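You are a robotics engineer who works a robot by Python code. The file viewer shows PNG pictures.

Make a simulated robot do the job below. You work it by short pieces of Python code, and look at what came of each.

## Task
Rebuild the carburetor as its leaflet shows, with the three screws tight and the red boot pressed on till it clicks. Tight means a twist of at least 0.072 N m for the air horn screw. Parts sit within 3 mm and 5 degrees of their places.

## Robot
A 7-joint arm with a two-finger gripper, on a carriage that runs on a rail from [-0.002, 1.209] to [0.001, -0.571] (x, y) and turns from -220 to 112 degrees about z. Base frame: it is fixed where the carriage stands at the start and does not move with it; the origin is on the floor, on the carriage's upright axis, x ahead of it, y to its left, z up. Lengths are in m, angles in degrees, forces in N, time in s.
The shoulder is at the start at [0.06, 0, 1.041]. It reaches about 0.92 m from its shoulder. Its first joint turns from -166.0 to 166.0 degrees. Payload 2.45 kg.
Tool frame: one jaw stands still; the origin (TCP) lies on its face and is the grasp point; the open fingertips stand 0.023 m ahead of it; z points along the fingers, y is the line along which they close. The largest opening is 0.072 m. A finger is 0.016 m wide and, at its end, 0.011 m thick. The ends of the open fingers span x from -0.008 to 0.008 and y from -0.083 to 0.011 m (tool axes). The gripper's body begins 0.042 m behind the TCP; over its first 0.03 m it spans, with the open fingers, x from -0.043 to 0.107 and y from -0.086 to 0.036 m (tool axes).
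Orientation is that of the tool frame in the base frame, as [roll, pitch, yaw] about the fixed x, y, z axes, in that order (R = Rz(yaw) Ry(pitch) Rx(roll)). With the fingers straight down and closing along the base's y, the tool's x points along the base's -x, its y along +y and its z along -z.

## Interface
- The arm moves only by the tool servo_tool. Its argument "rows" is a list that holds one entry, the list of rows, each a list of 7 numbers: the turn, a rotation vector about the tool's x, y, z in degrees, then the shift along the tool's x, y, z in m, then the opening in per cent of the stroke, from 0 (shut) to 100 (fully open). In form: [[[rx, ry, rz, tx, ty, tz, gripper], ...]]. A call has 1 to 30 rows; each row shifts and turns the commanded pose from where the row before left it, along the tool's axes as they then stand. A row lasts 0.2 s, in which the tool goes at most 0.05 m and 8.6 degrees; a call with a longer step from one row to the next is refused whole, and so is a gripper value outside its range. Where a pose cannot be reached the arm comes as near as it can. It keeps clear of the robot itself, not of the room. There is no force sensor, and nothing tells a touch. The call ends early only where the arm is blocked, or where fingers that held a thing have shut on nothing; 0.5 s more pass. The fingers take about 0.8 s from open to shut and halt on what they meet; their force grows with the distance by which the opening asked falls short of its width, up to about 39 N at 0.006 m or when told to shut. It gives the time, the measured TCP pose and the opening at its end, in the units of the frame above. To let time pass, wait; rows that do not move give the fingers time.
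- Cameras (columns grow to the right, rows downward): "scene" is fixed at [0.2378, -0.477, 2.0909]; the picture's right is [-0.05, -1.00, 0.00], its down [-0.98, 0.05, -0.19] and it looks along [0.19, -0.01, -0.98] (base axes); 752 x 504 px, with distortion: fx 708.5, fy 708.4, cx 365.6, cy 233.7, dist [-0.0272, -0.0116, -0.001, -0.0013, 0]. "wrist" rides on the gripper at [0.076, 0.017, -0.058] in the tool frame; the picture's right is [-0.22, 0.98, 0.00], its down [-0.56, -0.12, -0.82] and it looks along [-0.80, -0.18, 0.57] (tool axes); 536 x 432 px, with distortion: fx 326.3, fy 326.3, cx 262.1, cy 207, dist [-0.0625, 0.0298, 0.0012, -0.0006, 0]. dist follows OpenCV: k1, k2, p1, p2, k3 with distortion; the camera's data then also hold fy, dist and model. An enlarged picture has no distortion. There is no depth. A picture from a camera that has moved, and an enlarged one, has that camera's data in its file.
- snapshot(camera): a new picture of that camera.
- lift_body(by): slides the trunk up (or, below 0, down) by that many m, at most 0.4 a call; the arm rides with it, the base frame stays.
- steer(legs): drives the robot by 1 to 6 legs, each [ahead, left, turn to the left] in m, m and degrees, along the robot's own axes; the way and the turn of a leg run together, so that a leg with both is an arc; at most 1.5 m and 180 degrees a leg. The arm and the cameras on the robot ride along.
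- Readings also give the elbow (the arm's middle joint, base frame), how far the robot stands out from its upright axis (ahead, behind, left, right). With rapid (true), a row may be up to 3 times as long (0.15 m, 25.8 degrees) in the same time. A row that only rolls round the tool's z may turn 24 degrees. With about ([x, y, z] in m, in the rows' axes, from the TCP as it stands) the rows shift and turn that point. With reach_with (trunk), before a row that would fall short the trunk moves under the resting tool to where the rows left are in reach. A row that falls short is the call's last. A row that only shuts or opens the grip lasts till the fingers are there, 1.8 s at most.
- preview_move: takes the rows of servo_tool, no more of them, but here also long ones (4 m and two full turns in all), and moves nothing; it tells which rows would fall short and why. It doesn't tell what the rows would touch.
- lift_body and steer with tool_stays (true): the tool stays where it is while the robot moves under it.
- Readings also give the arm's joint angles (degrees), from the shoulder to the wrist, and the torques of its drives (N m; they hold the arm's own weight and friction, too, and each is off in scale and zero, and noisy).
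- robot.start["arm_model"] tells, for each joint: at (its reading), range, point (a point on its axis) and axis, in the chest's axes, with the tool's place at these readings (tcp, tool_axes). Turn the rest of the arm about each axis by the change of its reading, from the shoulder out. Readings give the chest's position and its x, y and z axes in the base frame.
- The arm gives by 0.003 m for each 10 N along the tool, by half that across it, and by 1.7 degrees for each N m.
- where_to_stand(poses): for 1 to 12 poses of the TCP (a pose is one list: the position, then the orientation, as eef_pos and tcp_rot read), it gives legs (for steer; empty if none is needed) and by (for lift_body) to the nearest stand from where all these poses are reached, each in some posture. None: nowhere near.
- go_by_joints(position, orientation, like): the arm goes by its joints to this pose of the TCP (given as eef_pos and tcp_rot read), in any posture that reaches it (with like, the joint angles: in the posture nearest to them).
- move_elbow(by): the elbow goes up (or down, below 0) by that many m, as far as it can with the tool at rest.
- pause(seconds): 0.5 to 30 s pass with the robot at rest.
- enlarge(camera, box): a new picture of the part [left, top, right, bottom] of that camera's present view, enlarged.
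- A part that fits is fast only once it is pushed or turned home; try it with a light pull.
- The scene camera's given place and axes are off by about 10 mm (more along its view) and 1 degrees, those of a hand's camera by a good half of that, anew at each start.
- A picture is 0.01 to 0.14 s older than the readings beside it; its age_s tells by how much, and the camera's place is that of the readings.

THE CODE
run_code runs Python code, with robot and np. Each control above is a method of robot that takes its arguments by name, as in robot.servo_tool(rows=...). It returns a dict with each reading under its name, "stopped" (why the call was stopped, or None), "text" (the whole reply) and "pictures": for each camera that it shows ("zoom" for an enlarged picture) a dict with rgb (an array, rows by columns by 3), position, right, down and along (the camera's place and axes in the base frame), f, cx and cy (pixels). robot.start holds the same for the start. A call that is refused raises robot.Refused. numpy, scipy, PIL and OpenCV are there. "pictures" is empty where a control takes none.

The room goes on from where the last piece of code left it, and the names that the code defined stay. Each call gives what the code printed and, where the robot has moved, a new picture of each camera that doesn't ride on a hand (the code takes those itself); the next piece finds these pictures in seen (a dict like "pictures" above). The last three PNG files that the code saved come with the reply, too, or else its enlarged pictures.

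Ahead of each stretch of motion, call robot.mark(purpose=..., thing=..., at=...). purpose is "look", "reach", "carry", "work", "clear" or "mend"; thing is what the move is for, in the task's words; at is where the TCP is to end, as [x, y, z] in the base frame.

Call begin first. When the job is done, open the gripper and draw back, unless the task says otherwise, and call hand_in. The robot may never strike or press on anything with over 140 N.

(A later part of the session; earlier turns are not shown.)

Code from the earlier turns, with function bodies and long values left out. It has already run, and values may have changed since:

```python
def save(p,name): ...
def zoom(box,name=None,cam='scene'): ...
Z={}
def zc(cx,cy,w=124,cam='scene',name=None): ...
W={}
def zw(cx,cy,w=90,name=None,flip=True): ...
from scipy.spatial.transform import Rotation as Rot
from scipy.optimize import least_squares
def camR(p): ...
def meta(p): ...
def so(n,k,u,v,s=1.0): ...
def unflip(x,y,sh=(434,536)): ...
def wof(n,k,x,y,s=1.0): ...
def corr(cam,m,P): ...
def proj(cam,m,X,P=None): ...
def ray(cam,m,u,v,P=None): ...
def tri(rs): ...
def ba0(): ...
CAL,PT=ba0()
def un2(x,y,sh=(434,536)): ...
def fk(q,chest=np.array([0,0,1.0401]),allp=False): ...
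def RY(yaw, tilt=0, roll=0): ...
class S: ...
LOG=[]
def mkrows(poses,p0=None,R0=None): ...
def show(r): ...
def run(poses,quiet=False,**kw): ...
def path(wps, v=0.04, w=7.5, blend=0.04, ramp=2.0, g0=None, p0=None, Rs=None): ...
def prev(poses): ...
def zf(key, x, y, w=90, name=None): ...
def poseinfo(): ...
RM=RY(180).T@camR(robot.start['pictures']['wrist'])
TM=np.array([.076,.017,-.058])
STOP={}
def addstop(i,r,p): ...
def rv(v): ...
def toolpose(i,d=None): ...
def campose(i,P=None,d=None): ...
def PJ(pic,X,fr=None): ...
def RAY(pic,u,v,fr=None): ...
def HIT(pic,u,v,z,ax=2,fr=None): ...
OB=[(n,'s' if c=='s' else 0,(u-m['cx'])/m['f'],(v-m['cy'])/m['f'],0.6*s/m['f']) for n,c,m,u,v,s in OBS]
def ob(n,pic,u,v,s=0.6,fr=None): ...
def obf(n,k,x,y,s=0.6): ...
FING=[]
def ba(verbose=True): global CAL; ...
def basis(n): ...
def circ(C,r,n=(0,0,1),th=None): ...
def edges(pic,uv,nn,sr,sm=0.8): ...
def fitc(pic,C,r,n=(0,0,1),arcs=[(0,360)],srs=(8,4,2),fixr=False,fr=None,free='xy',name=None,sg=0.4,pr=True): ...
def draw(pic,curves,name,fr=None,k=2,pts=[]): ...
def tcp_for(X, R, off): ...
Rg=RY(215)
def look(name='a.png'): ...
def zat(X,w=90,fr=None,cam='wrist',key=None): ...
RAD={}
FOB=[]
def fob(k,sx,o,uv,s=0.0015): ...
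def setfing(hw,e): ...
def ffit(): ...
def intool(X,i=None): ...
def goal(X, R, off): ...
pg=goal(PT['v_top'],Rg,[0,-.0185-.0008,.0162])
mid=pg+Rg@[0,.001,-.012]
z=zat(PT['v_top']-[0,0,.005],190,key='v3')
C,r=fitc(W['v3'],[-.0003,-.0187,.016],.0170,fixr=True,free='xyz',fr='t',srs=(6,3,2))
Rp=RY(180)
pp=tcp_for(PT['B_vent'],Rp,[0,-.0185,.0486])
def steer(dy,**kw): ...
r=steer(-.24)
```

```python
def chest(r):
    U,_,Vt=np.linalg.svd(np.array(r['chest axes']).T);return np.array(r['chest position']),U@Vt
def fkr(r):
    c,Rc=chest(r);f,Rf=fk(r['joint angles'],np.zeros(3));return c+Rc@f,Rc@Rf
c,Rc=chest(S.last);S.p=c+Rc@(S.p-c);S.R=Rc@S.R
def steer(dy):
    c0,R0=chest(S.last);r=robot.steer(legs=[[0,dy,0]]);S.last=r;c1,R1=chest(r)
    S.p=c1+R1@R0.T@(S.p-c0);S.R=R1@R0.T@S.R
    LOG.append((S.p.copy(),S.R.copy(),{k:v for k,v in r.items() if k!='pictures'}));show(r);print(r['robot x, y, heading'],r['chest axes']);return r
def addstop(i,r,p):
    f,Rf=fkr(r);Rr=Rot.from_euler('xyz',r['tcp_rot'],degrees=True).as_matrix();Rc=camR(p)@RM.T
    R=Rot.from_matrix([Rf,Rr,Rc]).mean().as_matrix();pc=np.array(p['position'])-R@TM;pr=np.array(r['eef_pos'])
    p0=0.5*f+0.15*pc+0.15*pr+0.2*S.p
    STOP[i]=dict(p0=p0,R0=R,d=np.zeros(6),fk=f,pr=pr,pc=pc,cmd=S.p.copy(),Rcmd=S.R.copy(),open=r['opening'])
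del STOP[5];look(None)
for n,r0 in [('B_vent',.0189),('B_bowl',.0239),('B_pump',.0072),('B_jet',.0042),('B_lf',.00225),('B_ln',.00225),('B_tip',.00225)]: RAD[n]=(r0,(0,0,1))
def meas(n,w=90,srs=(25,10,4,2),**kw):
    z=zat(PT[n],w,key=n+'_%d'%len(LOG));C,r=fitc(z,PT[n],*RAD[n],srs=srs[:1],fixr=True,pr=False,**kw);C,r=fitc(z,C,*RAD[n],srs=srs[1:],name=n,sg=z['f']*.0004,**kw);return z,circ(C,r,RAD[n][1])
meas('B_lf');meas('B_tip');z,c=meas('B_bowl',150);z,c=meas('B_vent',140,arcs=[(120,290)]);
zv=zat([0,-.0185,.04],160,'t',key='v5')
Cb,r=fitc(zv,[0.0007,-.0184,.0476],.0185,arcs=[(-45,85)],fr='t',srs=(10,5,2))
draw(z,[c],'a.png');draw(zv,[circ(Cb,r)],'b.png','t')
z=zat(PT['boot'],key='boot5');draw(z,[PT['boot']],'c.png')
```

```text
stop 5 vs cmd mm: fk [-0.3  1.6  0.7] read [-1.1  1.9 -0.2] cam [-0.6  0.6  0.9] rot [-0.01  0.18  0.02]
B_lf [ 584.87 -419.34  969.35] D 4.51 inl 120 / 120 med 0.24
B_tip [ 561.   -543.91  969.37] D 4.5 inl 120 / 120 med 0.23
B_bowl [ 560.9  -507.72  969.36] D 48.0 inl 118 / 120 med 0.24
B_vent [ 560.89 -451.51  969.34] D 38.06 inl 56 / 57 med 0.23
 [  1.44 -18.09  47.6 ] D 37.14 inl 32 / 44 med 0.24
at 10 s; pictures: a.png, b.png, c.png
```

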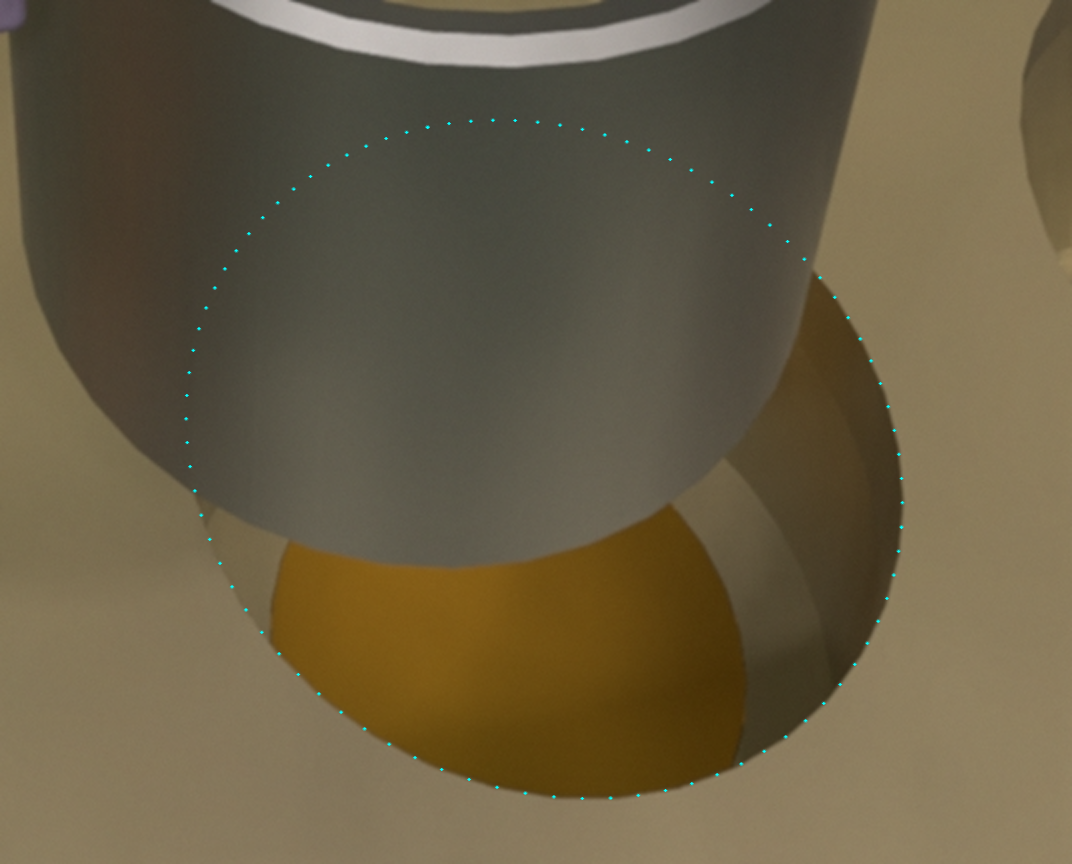

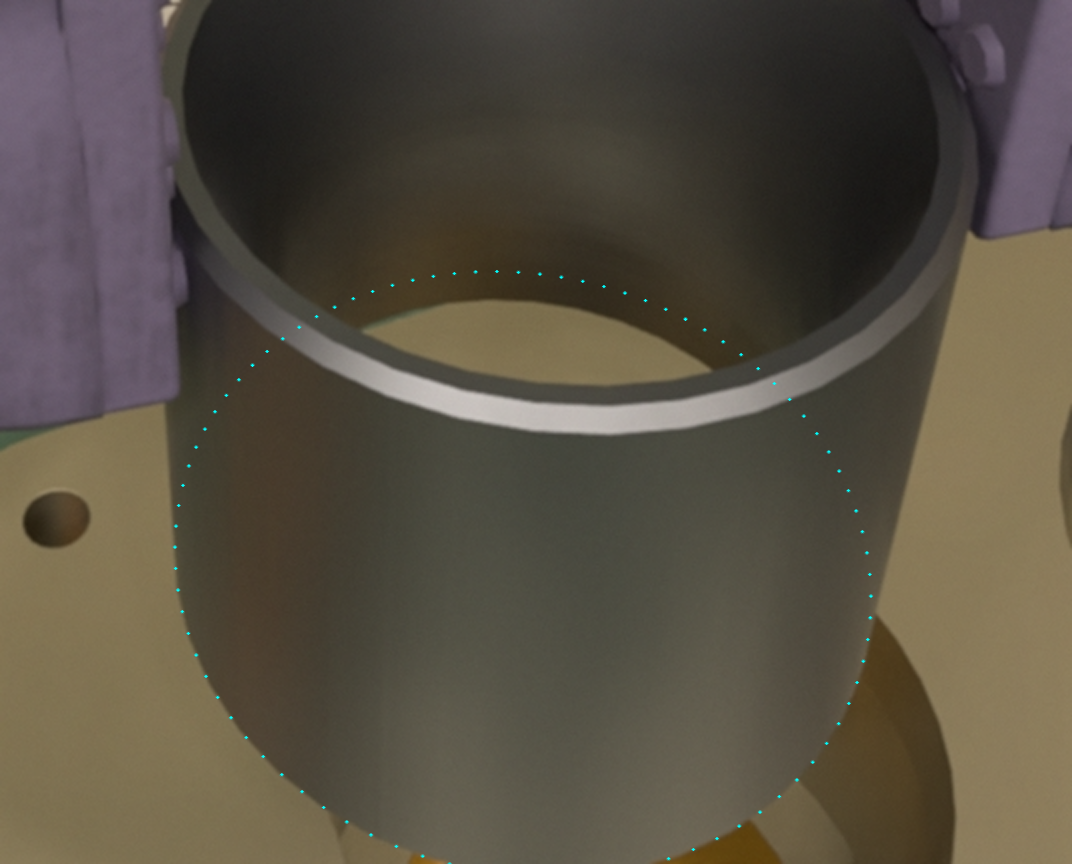

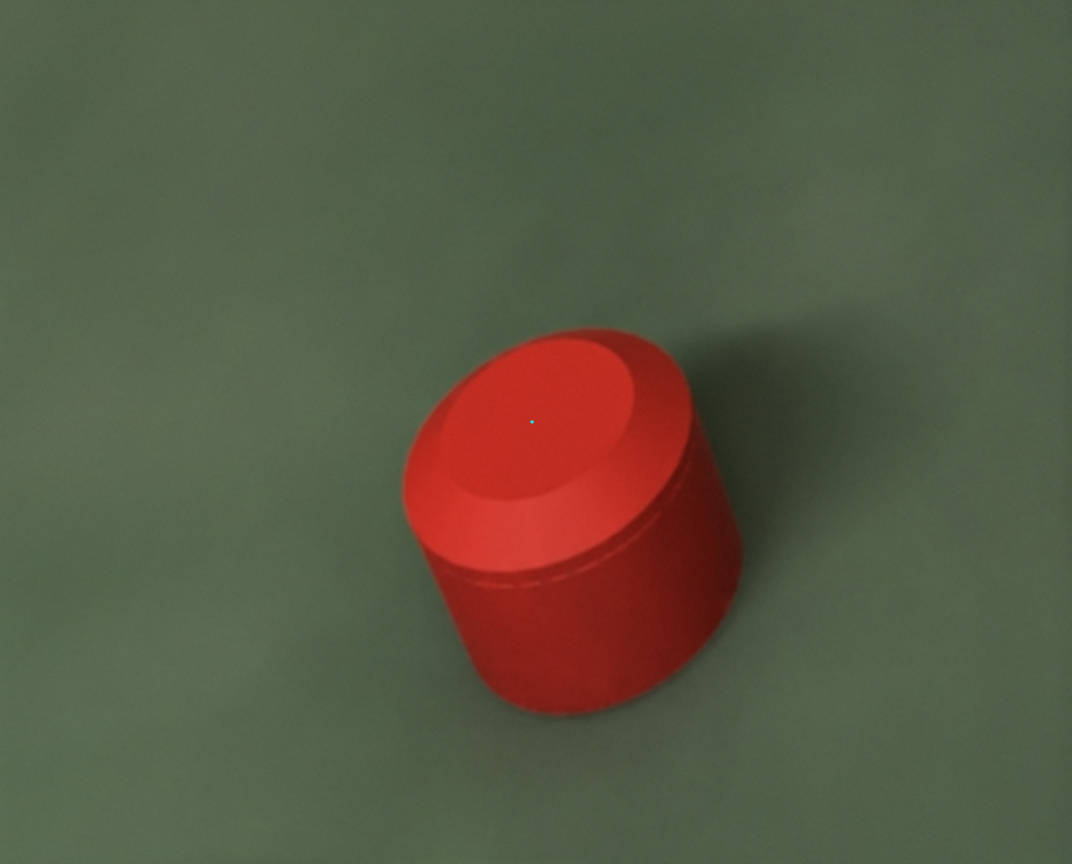

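```python
obf('boot','boot5',537,419,1.5)
z=zat(PT['jet'],key='jet5');fitc(Z['jet'],PT['jet'],.0015,srs=(2,1.5),name='jet');C,r=fitc(z,PT['jet'],.0015,srs=(8,4,2),name='jet',sg=1)
ba()
zv=zat([0,-.0185,.033],220,'t',key='v5')
def fitcircs(pic,circs,C0,fr='t',srs=(5,3,2),tilt=True,freeR=False,ax0=(0,0,1),fixz=False):
    # coaxial circles: (offset along axis, radius, arcs); fit position and tilt
    n0=np.array(ax0,float);nc=len(circs);x=np.r_[C0,0,0,np.zeros(nc)];ths=[np.radians(np.concatenate([np.arange(a,b,3.) for a,b in c[2]])) for c in circs]
    def pts(x,d=0):
        n=n0+[x[3],x[4],0];n=n/np.linalg.norm(n)
        return np.concatenate([PJ(pic,circ(x[:3]+n*c[0],c[1]+x[5+i],n,th+d),fr) for i,(c,th) in enumerate(zip(circs,ths))])
    fr_=np.broadcast_to(freeR,nc);mask=np.r_[1,1,not fixz,tilt,tilt,fr_].astype(bool)
    for sr in srs:
        uv=pts(x);tg=pts(x,1e-3)-uv;nn=np.c_[tg[:,1],-tg[:,0]];nn/=np.linalg.norm(nn,axis=1)[:,None];e,ok=edges(pic,uv,nn,sr)
        def f(y): xx=x.copy();xx[mask]=y;return ((pts(xx)-e)*nn).sum(1)[ok]
        s=least_squares(f,x[mask],loss='cauchy',f_scale=max(.4,sr/6),x_scale=1e-3);x[mask]=s.x
    n=n0+[x[3],x[4],0];n/=np.linalg.norm(n)
    print('C',np.round(x[:3]*1e3,2),'tilt deg',np.round(np.degrees(x[3:5]),2),'D',[round(2e3*(c[1]+x[5+i]),2) for i,c in enumerate(circs)],'inl',(np.abs(s.fun)<1).sum(),len(uv),'med',np.median(np.abs(s.fun)).round(2))
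    return x[:3],n,[circ(x[:3]+n*c[0],c[1]+x[5+i],n) for i,c in enumerate(circs)]
for h in (.0316,.0326,.0336,.0346):
    C,n,cv=fitcircs(zv,[(0,.017,[(0,360)]),(h,.0186,[(-50,95)])],[.0007,-.0183,.015],freeR=[False,True]);print(h,C+n*h)
draw(zv,cv,'b.png','t');print(intool(PT['B_vent']))
for D in (37,37.2,37.4): fitc(W['vent1'],PT['v_top']-[0,0,.0326],D/2e3,arcs=[(130,270)],fixr=True,free='z',srs=(5,3))
print(PT['v_top'])
```

```text
jet [ 654.09 -580.7   897.28] D 2.89 inl 120 / 120 med 0.0
jet [ 654.66 -582.01  897.28] D 2.91 inl 120 / 120 med 0.04
cost 21.1 n 112
CAL [ 0.005   0.0021 -0.0029  0.0012  0.0048 -0.0011 -0.0057  0.0012  0.0107 -0.0093 -0.0071  0.015 ]
sd  [0.0017 0.0026 0.0014 0.0022 0.0014 0.0013 0.0002 0.0002 0.0002 0.0014 0.0014 0.0011] pt sd [0.0005 0.0004 0.0006]
mount [ 0.068   0.0094 -0.0529]
finger res [-0.2626 -0.2689 -0.4068 -0.6002  0.3286  0.5327  0.5262 -0.028   0.0042  0.8664]
 stop 0 [-0.0142 -0.0679  0.4053] [-0.0018 -0.0447 -0.004 ]
 stop 1 [0.4361 0.0956 0.1544] [ 0.0247  0.0882 -0.0224]
 stop 2 [-0.4391 -0.2944 -0.2363] [ 0.0059 -0.0521  0.0062]
 stop 5 [ 0.0351  0.3027 -0.325 ] [ 0.0215  0.0022 -0.0196]
C [  0.71 -18.29  14.73] tilt deg [-1.41 -0.41] D [np.float64(34.0), np.float64(38.9)] inl 94 169 med 0.26
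0.0316 [-0.0001 -0.0185  0.0463]
C [  0.72 -18.27  14.72] tilt deg [-1.41 -0.36] D [np.float64(34.0), np.float64(39.16)] inl 100 169 med 0.27
0.0326 [-0.0001 -0.0185  0.0473]
C [  0.73 -18.33  14.74] tilt deg [-1.2  -0.86] D [np.float64(34.0), np.float64(38.95)] inl 120 169 med 0.28
0.0336 [ 0.     -0.0188  0.0483]
C [  0.73 -18.31  14.72] tilt deg [-1.28 -0.71] D [np.float64(34.0), np.float64(38.1)] inl 137 169 med 0.22
0.0346 [-0.     -0.0187  0.0493]
[ 0.0018 -0.0265  0.0708]
 [ 417.9  -223.81  859.86] D 37.0 inl 43 / 47 med 0.25
 [ 417.9  -223.81  860.02] D 37.2 inl 45 / 47 med 0.2
 [ 417.9  -223.81  860.18] D 37.4 inl 45 / 47 med 0.21
[ 0.4179 -0.2238  0.8925]
at 10 s; pictures: b.png
```

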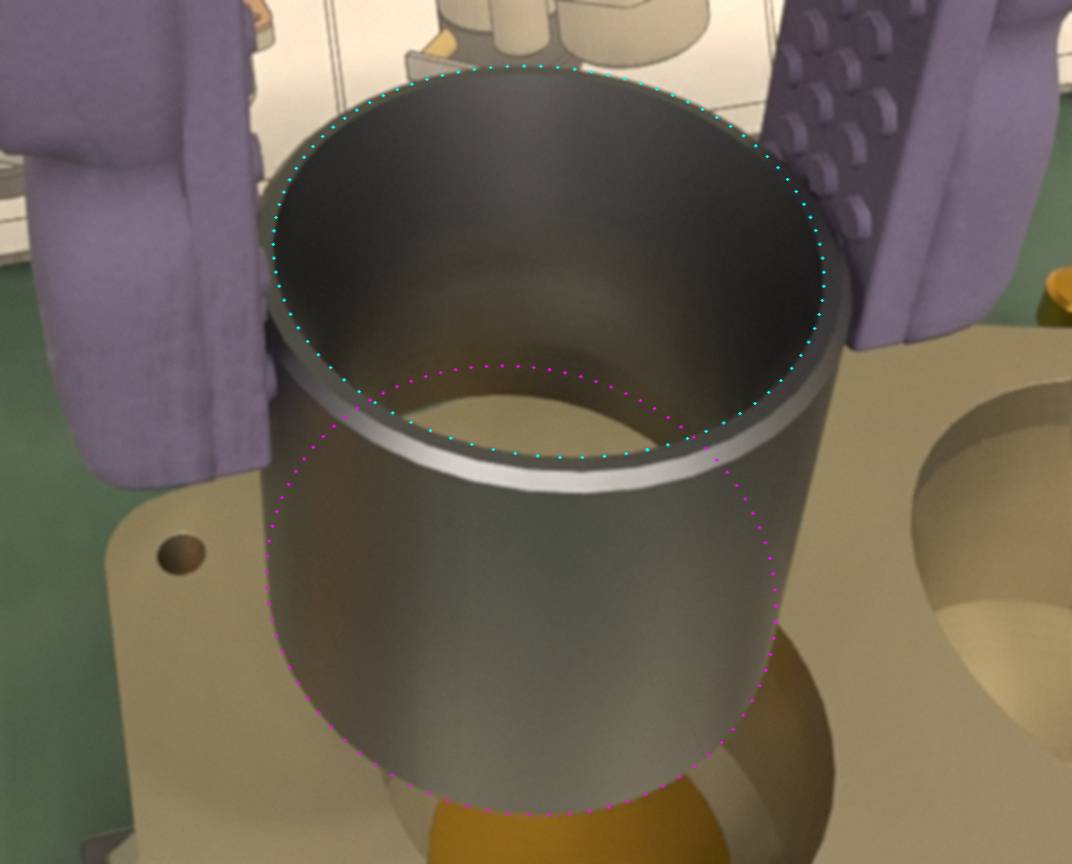

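```python
for zt in (.015,.016):
    Ct,r=fitc(W['v3'],[.0007-(zt-.015),-.0183,zt],.0170,fr='t',srs=(3,2))
    fitc(zv,Ct,r,arcs=[(-70,115)],fr='t',srs=(2,1.5))
    fitc(zv,Ct+[0,0,.0008],r*1.1,arcs=[(-40,85)],fr='t',srs=(2,1.5))
for zb in (.0466,.0476,.0486,.0496):
    Cb,r=fitc(zv,[0.0014-(zb-.0476)*.6,-.0182,zb],.0187,arcs=[(-50,95)],fr='t',srs=(4,2,1.5))
draw(zv,[circ(Cb,r)],'b.png','t')
fitc(W['v2'],PT['v_top'],.0169,srs=(4,2));fitc(Z['vent'],PT['v_top'],.0169,srs=(2,1.5));fitc(W['vent1'],PT['v_top']-[0,0,.0326],.0186,arcs=[(120,290)],srs=(3,2))
z=zat(PT['B_vent']+[0,0,.03],124,cam='scene');p5,R5=toolpose(5)
draw(z,[circ(p5+R5@[.0005,-.0184,.0476],.0187),circ(p5+R5@[.0005,-.0184,.016],.0187),circ(PT['B_vent'],.019)],'c.png')
```

```text
[  0.76 -18.28  15.  ] D 33.96 inl 115 / 120 med 0.23
 [  0.84 -18.25  15.  ] D 33.91 inl 61 / 62 med 0.21
 [  0.78 -18.26  15.8 ] D 37.47 inl 39 / 42 med 0.05
 [ -0.23 -18.69  16.  ] D 34.46 inl 115 / 120 med 0.14
 [ -0.15 -18.66  16.  ] D 34.41 inl 61 / 62 med 0.25
 [ -0.19 -18.67  16.8 ] D 38.01 inl 39 / 42 med 0.02
 [  2.13 -17.84  46.6 ] D 36.77 inl 48 / 49 med 0.01
 [  1.47 -18.11  47.6 ] D 37.14 inl 48 / 49 med 0.02
 [  0.81 -18.38  48.6 ] D 37.51 inl 48 / 49 med 0.02
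 [  0.14 -18.66  49.6 ] D 37.88 inl 48 / 49 med 0.02
 [ 417.98 -223.81  892.52] D 34.09 inl 120 / 120 med 0.02
 [ 417.9  -223.82  892.52] D 33.84 inl 120 / 120 med 0.02
 [ 418.01 -223.8   859.92] D 37.24 inl 57 / 57 med 0.24
at 10 s; pictures: b.png, c.png
```

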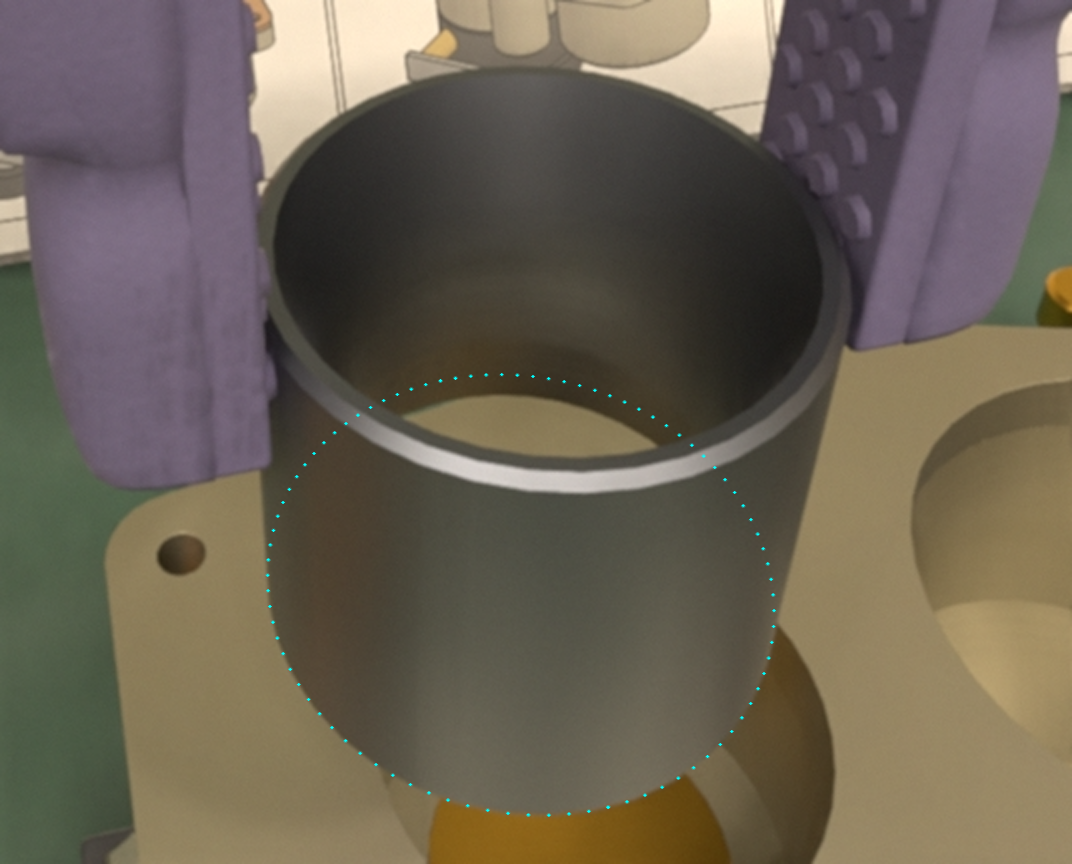

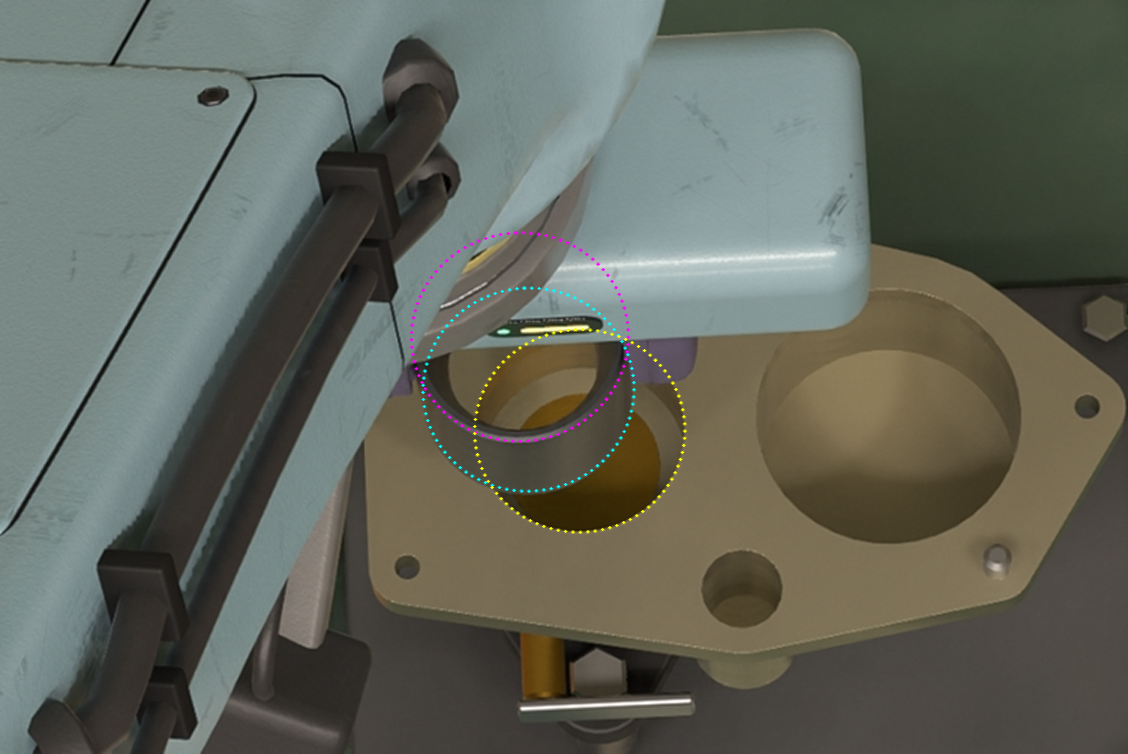

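```python
offv=np.array([.001,-.0183,.0483])
pp=goal(PT['B_vent']+[0,0,.002],Rp,offv)
run(path([(pp+[0,0,.008],Rp,40),(pp,Rp,40)],v=.012,ramp=1));look(None)
meas('B_lf');meas('B_tip');meas('B_bowl',170);meas('B_pump');ba(False)
print(STOP[len(LOG)]['d']*1e3,intool(PT['B_vent'])*1e3)
z=zat(PT['B_vent']+[0,0,.005],160);draw(z,[circ(PT['B_vent'],.019)],'a.png')
z=zat(PT['B_vent']+[0,0,.01],124,cam='scene');p5,R5=toolpose(len(LOG))
fitc(z,p5+R5@[.0008,-.0183,.015],.0169,arcs=[(130,250)],srs=(3,2),fixr=True);print(PT['B_vent'])
draw(z,[],'c.png')
```

```text
t 11.5 pos [0.5602, -0.4311, 1.0196] rot [180.0, -0.3, 179.9] open 0.0364 | err mm [-1.9  3.1 -0.1] deg [ 0.   0.3 -0.1] stopped None
   q [20.5, 32.9, -1.7, 93.0, -16.2, 63.7, -39.3] tau [1.61, -29.24, -0.13, -8.45, 0.19, -0.11, 0.04] chest [0.0008, -0.2378, 1.0404]
stop 6 vs cmd mm: fk [-1.3  1.5  0.2] read [-1.9  3.1 -0.1] cam [-0.6  0.3  1.2] rot [ 0.    0.21 -0.18]
B_lf [ 584.44 -418.71  969.54] D 4.47 inl 79 / 120 med 0.1
B_tip [ 560.74 -542.46  969.57] D 4.48 inl 120 / 120 med 0.22
B_bowl [ 560.66 -506.5   969.52] D 47.71 inl 103 / 120 med 0.27
B_pump [ 529.73 -478.57  969.54] D 14.39 inl 90 / 120 med 0.38
[-0.1019 -0.23    0.1867  0.4542  0.0171 -0.1839] [ -0.067  -17.729   50.7249]
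 [ 559.8  -451.43 1005.14] D 33.8 inl 40 / 40 med 0.03
[ 0.5607 -0.4509  0.9694]
at 11 s; pictures: scene, a.png, c.png
```

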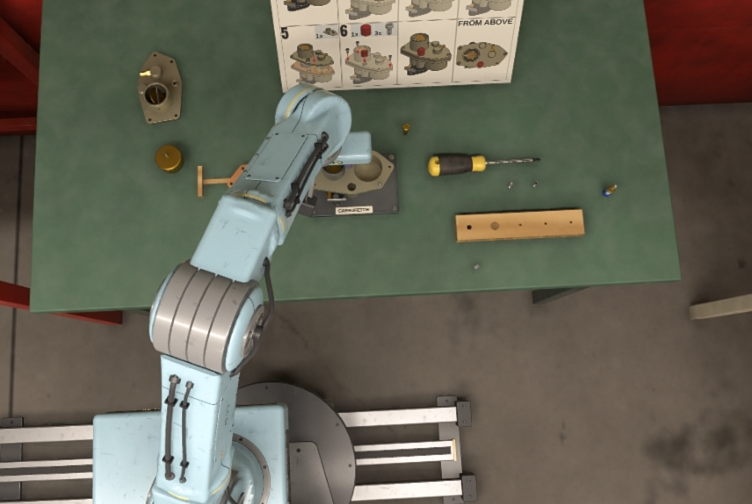

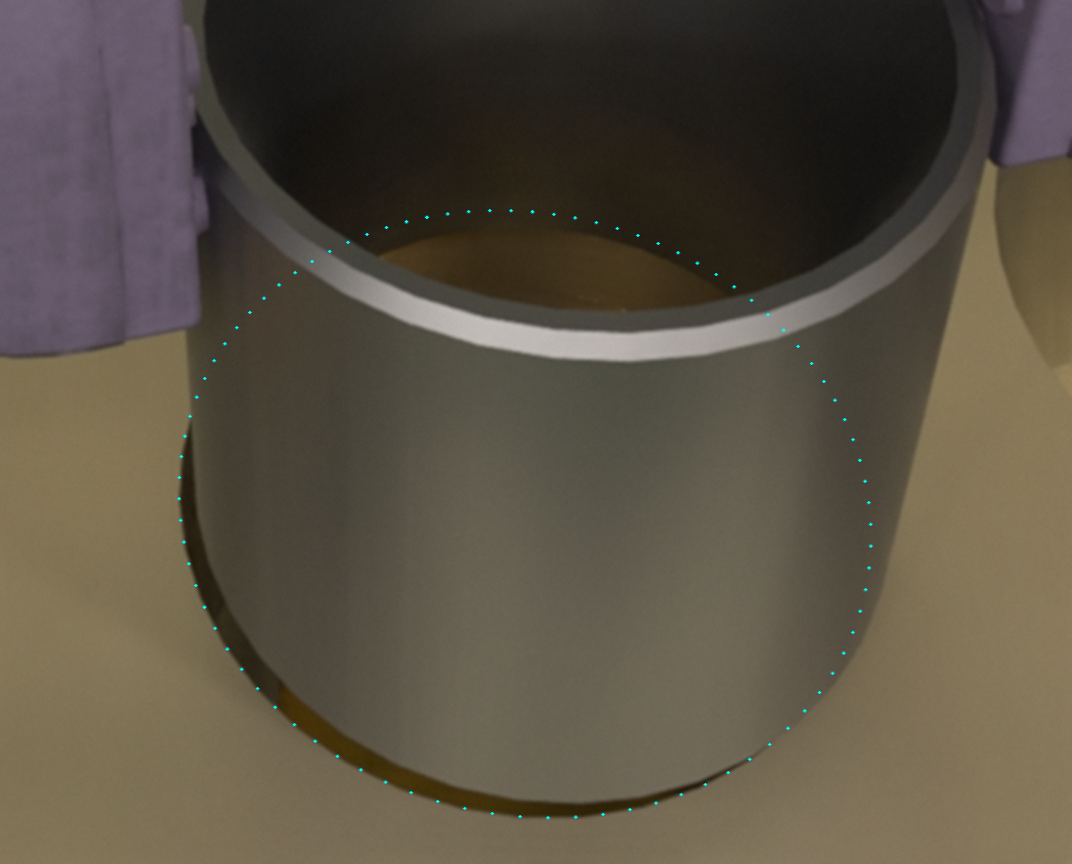

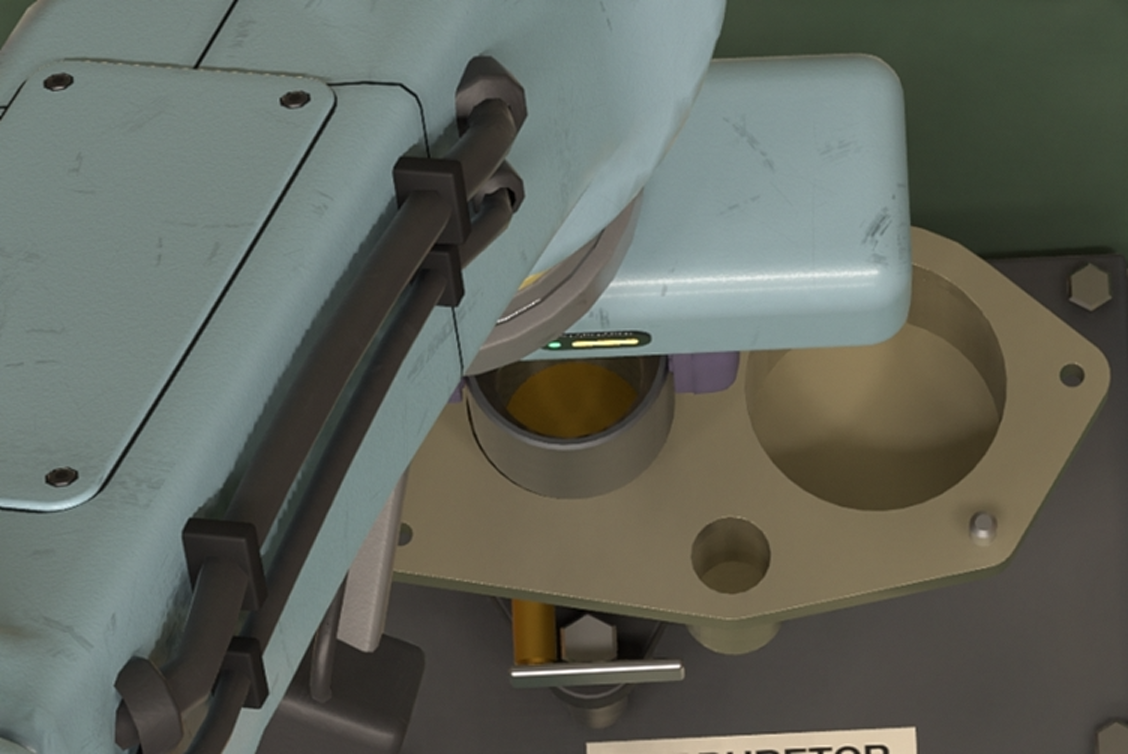

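```python
def locate(names,ws={'B_bowl':170,'B_vent':150}):
    # pose of this stop from known points only
    i=len(LOG)
    for n in names: meas(n,ws.get(n,90))
    obs=[o for o in OB if o[1]==i and o[0] in PT];X=np.array([PT[o[0]] for o in obs]);m=np.array([o[2:5] for o in obs]);ss=np.array([.0008]*3+[.0015]*3)
    def f(d):
        c,R=campose(i,None,d);y=(X-c)@R;return np.r_[d/ss,((y[:,:2]/y[:,2:]-m[:,:2])/m[:,2:]).ravel()]
    s=least_squares(f,np.zeros(6),x_scale=1e-3);STOP[i]['d']=s.x;p,R=toolpose(i)
    print('located: true-cmd mm',np.round((p-S.p)*1e3,2),'deg',np.round(np.degrees(Rot.from_matrix(R@S.R.T).as_rotvec()),2),'res',np.round(s.fun,1))
run([(S.p+[.001,.00055,-.0014],Rp,40)]);look(None);locate(['B_tip','B_bowl','B_pump']);print(intool(PT['B_vent'])*1e3)
z=zat(PT['B_vent']+[0,0,.005],160);draw(z,[],'a.png')
z=zat(PT['B_vent']+[0,0,.01],124,cam='scene');p5,R5=toolpose(len(LOG))
fitc(z,p5+R5@[.0008,-.0183,.015],.0169,arcs=[(130,250)],srs=(3,2),fixr=True);print(PT['B_vent'])
```

```text
t 11.9 pos [0.5617, -0.4318, 1.0195] rot [180.0, -0.3, 179.9] open 0.0364 | err mm [-1.4  1.9  1.2] deg [ 0.   0.3 -0.1] stopped None
   q [20.4, 33.1, -1.7, 92.9, -16.1, 63.5, -39.3] tau [2.06, -29.78, 0.24, -7.84, 0.16, -0.09, 0.04] chest [0.0009, -0.2378, 1.0404]
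stop 7 vs cmd mm: fk [-0.9  1.5  0.1] read [-1.4  1.9  1.2] cam [-0.3 -0.9  0.5] rot [ 0.03  0.23 -0.1 ]
B_tip [ 560.86 -542.11  969.48] D 4.47 inl 120 / 120 med 0.2
B_bowl [ 560.78 -506.24  969.41] D 47.7 inl 100 / 120 med 0.33
B_pump [ 529.84 -478.36  969.43] D 14.41 inl 85 / 120 med 0.45
located: true-cmd mm [-0.88  0.46  0.61] deg [ 0.02  0.23 -0.15] res [-0.2 -0.5  0.4 -0.1  0.  -0.6 -0.2 -0.1 -0.   0.   0.1  0.1]
[  1.1853 -17.7171  49.4996]
 [ 561.06 -451.44 1003.91] D 33.8 inl 40 / 40 med 0.0
[ 0.5607 -0.4509  0.9694]
at 12 s; pictures: scene, a.png
```

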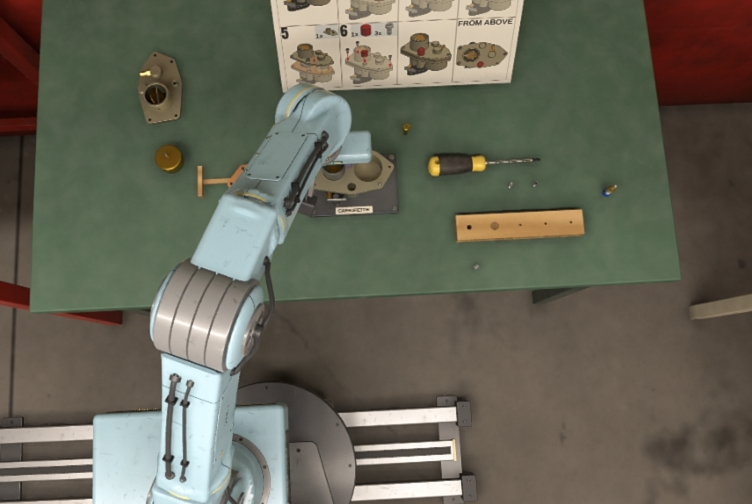

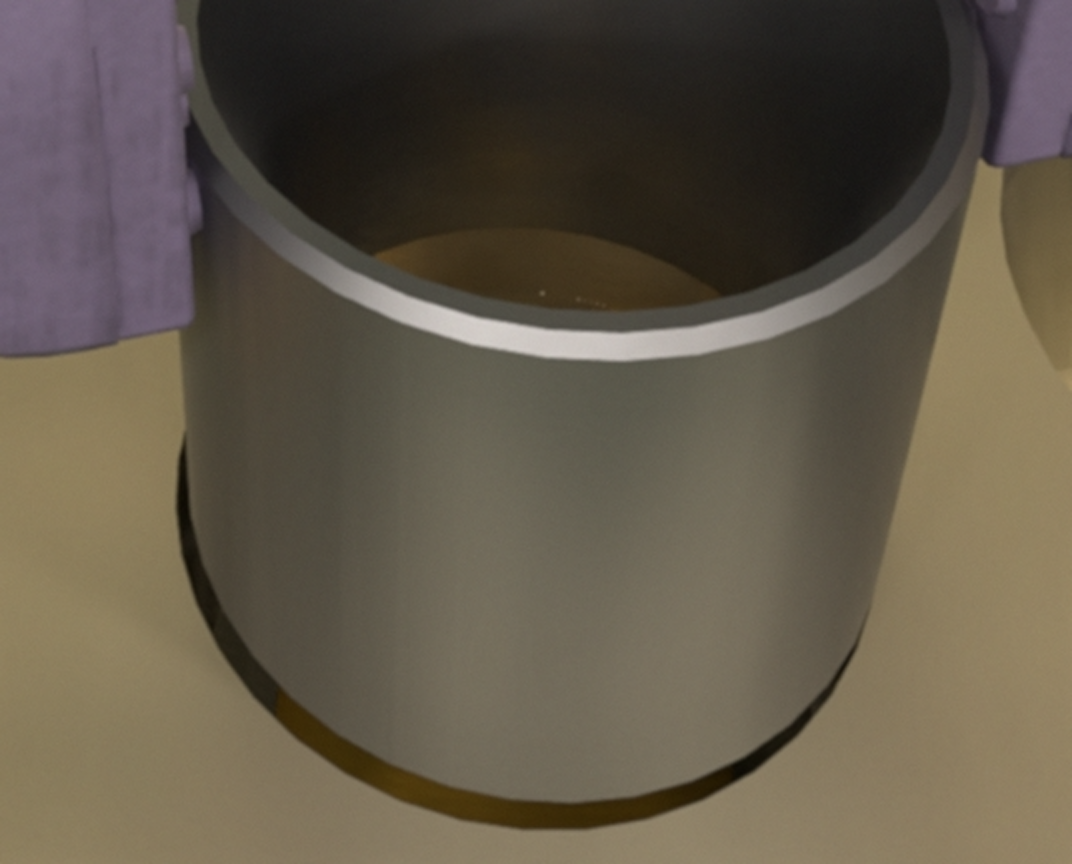

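```python
run([(S.p+[-.0002,.0007,-.0005],Rp,40),(S.p+[-.0002,.0007,-.002],Rp,40),(S.p+[-.0002,.0007,-.005],Rp,40)]);look(None);locate(['B_tip','B_pump']);print(intool(PT['B_vent'])*1e3)
z=zat(PT['B_vent']+[0,0,.005],160);draw(z,[],'a.png')
z=zat(PT['B_vent']+[0,0,.01],124,cam='scene');p5,R5=toolpose(len(LOG))
fitc(z,p5+R5@[.0008,-.0183,.015],.0169,arcs=[(130,250)],srs=(3,2),fixr=True);print(PT['B_vent'])
```

```text
t 13.0 pos [0.5629, -0.4329, 1.0136] rot [180.0, -0.3, 179.9] open 0.0364 | err mm [0.  0.1 0.3] deg [ 0.   0.3 -0.1] stopped None
   q [20.4, 33.5, -1.7, 93.3, -15.8, 62.6, -38.9] tau [1.97, -29.38, 0.18, -8.16, 0.18, -0.08, 0.04] chest [0.0007, -0.2378, 1.0404]
stop 8 vs cmd mm: fk [-1.1  0.8 -0.5] read [0.  0.1 0.3] cam [-0.5  0.7  0.4] rot [ 0.06  0.22 -0.13]
B_tip [ 560.58 -542.16  969.48] D 4.47 inl 120 / 120 med 0.22
B_pump [ 529.6  -478.47  969.43] D 14.38 inl 104 / 120 med 0.38
located: true-cmd mm [-0.59  0.27  0.21] deg [ 0.06  0.22 -0.18] res [ 0.  -0.3  0.4 -0.1  0.  -0.5 -0.2 -0.1  0.1  0.1]
[  1.2966 -18.2548  44.09  ]
 [ 561.27 -450.88  998.5 ] D 33.8 inl 36 / 40 med 0.08
[ 0.5607 -0.4509  0.9694]
at 13 s; pictures: scene, a.png
```

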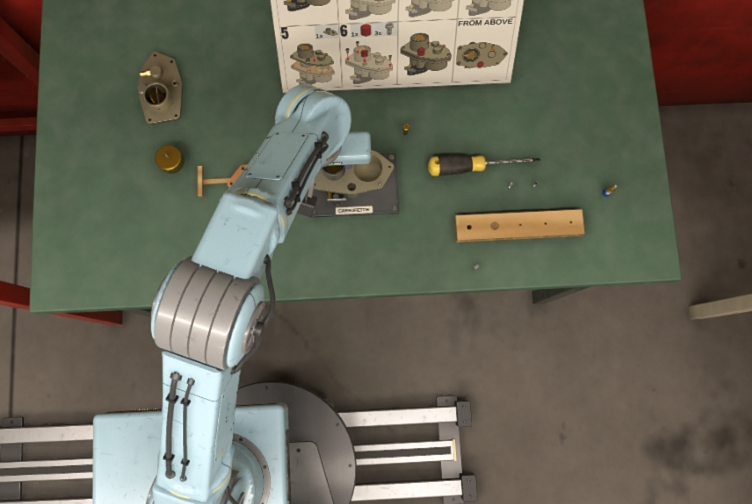

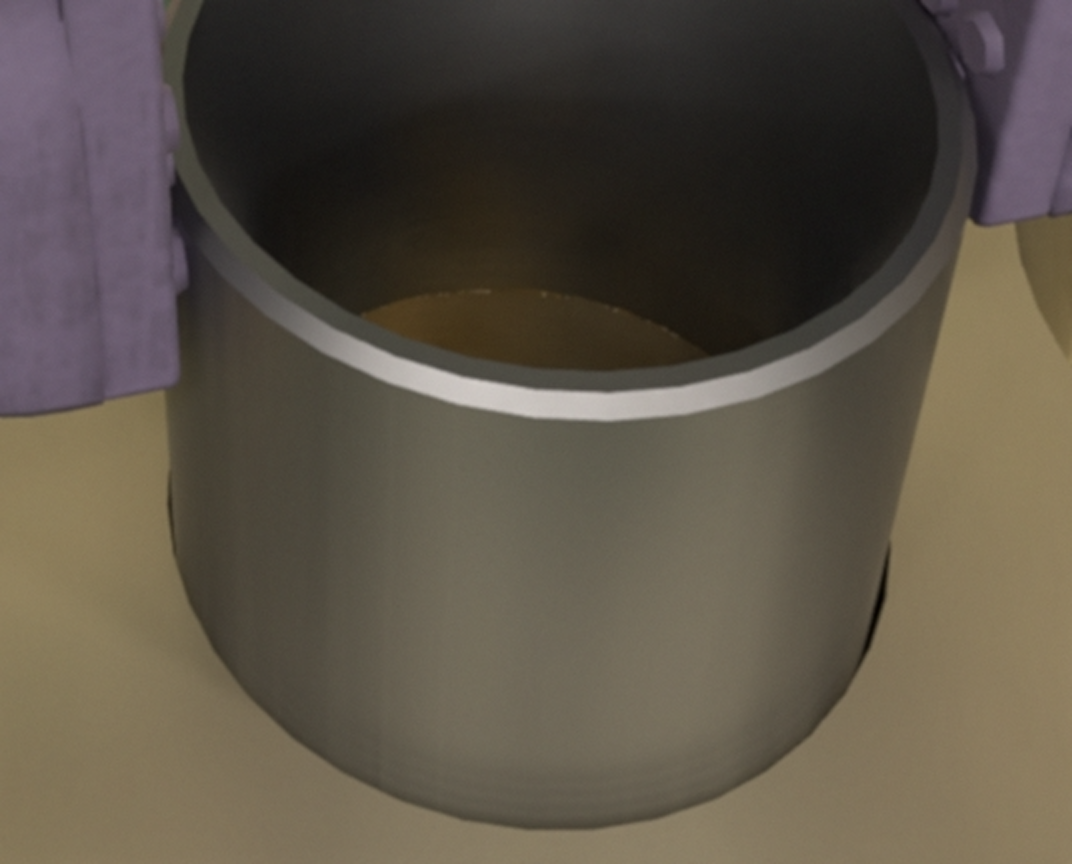

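```python
run(path([(S.p+[-.0004,-.0001,-.0205],Rp,40)],v=.006,ramp=1));look(None);locate(['B_tip','B_pump']);print(intool(PT['B_vent'])*1e3)
z=zat([0,-.0183,.015],190,'t');Ct,r=fitc(z,[.0008,-.0183,.015],.0170,fr='t',srs=(3,2));draw(z,[],'a.png')
```

```text
t 14.1 pos [0.5613, -0.4332, 0.9954] rot [180.0, 0.0, 179.9] open 0.0364 | err mm [-1.2 -0.1  2.6] deg [-0.  -0.  -0.1] stopped None
   q [20.5, 34.7, -1.6, 94.7, -14.8, 59.2, -37.9] tau [1.5, -26.86, -0.04, -7.33, 0.07, -0.01, 0.06] chest [0.0006, -0.2378, 1.0405]
stop 9 vs cmd mm: fk [-1.3  0.6  2.1] read [-1.2 -0.1  2.6] cam [-1.1  0.2  1.6] rot [-0.05  0.03 -0.1 ]
out of view -4.62974164983234 178.64775352058712
B_tip [ 560.63 -542.58  969.48] D 4.21 inl 33 / 120 med 0.01
B_pump [ 529.57 -478.89  969.43] D 14.39 inl 102 / 120 med 0.44
located: true-cmd mm [-0.92  0.44  1.95] deg [-0.05  0.03 -0.19] res [ 0.1  0.1  0.3 -0.   0.  -1.1 -0.3 -0.2  0.2  0.2]
[  0.7192 -18.2579  25.3528]
 [  0.78 -18.28  15.  ] D 33.94 inl 114 / 120 med 0.23
at 14 s; pictures: scene, a.png
```

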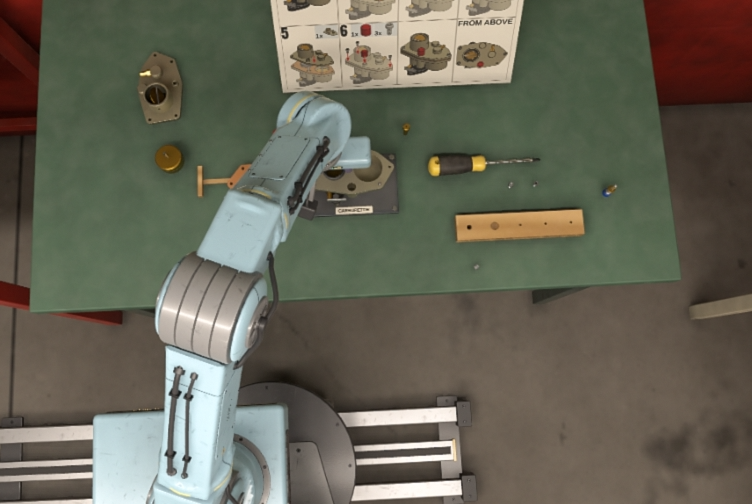

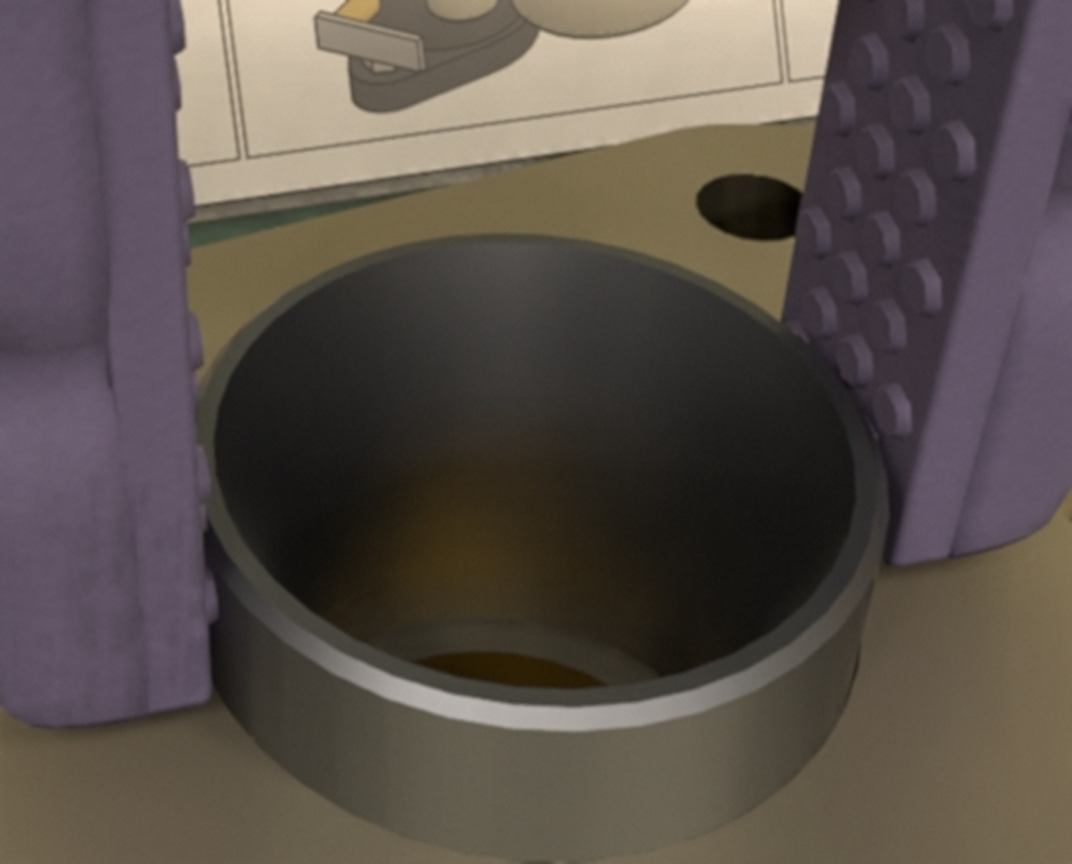

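```python
OB[:]=[o for o in OB if o[1] not in (7,8,9)]
fp=PT['f_pin'];print(fp)
Cf,rf=fitc(W['f2'],[fp[0],fp[1],.886],.0205,arcs=[(120,280)],free='z',srs=(12,5,2))
Cf2,rf2=fitc(W['float1'],[fp[0],fp[1],.861],.0225,arcs=[(120,280)],free='z',srs=(8,5,2))
robot.mark(purpose='clear',thing='venturi',at=list(map(float,S.p+[0,.001,.04])))
p0=S.p.copy()
run([(p0+[0,0,.0015],Rp,40),(p0+[0,0,.0015],Rp,60),(p0+[0,.001,.004],Rp,60),(p0+[0,.0015,.018],Rp,60)]);look();locate(['B_tip','B_pump','B_jet'])
z=zat(PT['B_vent']+[0,0,.01],170);C,r=fitc(z,PT['B_vent']+[0,0,.01],.017,fixr=True,free='xyz',srs=(5,3,2));print(C-PT['B_vent']);draw(z,[circ(C,r)],'b.png')
```

```text
[ 0.6203 -0.1564  0.9106]
 [ 620.32 -156.44  885.43] D 45.76 inl 47 / 54 med 0.48
 [ 620.32 -156.44  860.54] D 45.26 inl 46 / 54 med 0.18
t 15.6 pos [0.5605, -0.4314, 1.0112] rot [180.0, -0.1, 179.9] open 0.0431 | err mm [-2.   0.2  0.4] deg [ 0.   0.1 -0.1] stopped None
   q [20.3, 33.3, -1.7, 93.9, -15.6, 61.8, -38.5] tau [1.61, -28.87, 0.09, -8.55, 0.02, 0.0, -0.05] chest [0.0009, -0.2378, 1.0404]
stop 10 vs cmd mm: fk [-1.5  0.7  0.8] read [-2.   0.2  0.4] cam [-2.6 -0.  -0.1] rot [-0.05  0.07 -0.18]
B_tip [ 561.16 -543.48  969.48] D 4.5 inl 120 / 120 med 0.21
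B_pump [ 530.02 -479.27  969.43] D 14.49 inl 104 / 120 med 0.45
B_jet [ 590.23 -479.2   969.43] D 8.48 inl 120 / 120 med 0.22
located: true-cmd mm [-1.59  0.44 -0.03] deg [-0.08  0.06 -0.17] res [-0.2  0.1 -0.6 -0.4 -0.1  0.1  0.1  0.4  0.2 -0.2 -0.3 -0.2]
 [ 560.89 -451.35  978.9 ] D 34.0 inl 114 / 120 med 0.22
[ 0.0002 -0.0004  0.0095]
at 16 s; pictures: scene, a.png, b.png
```

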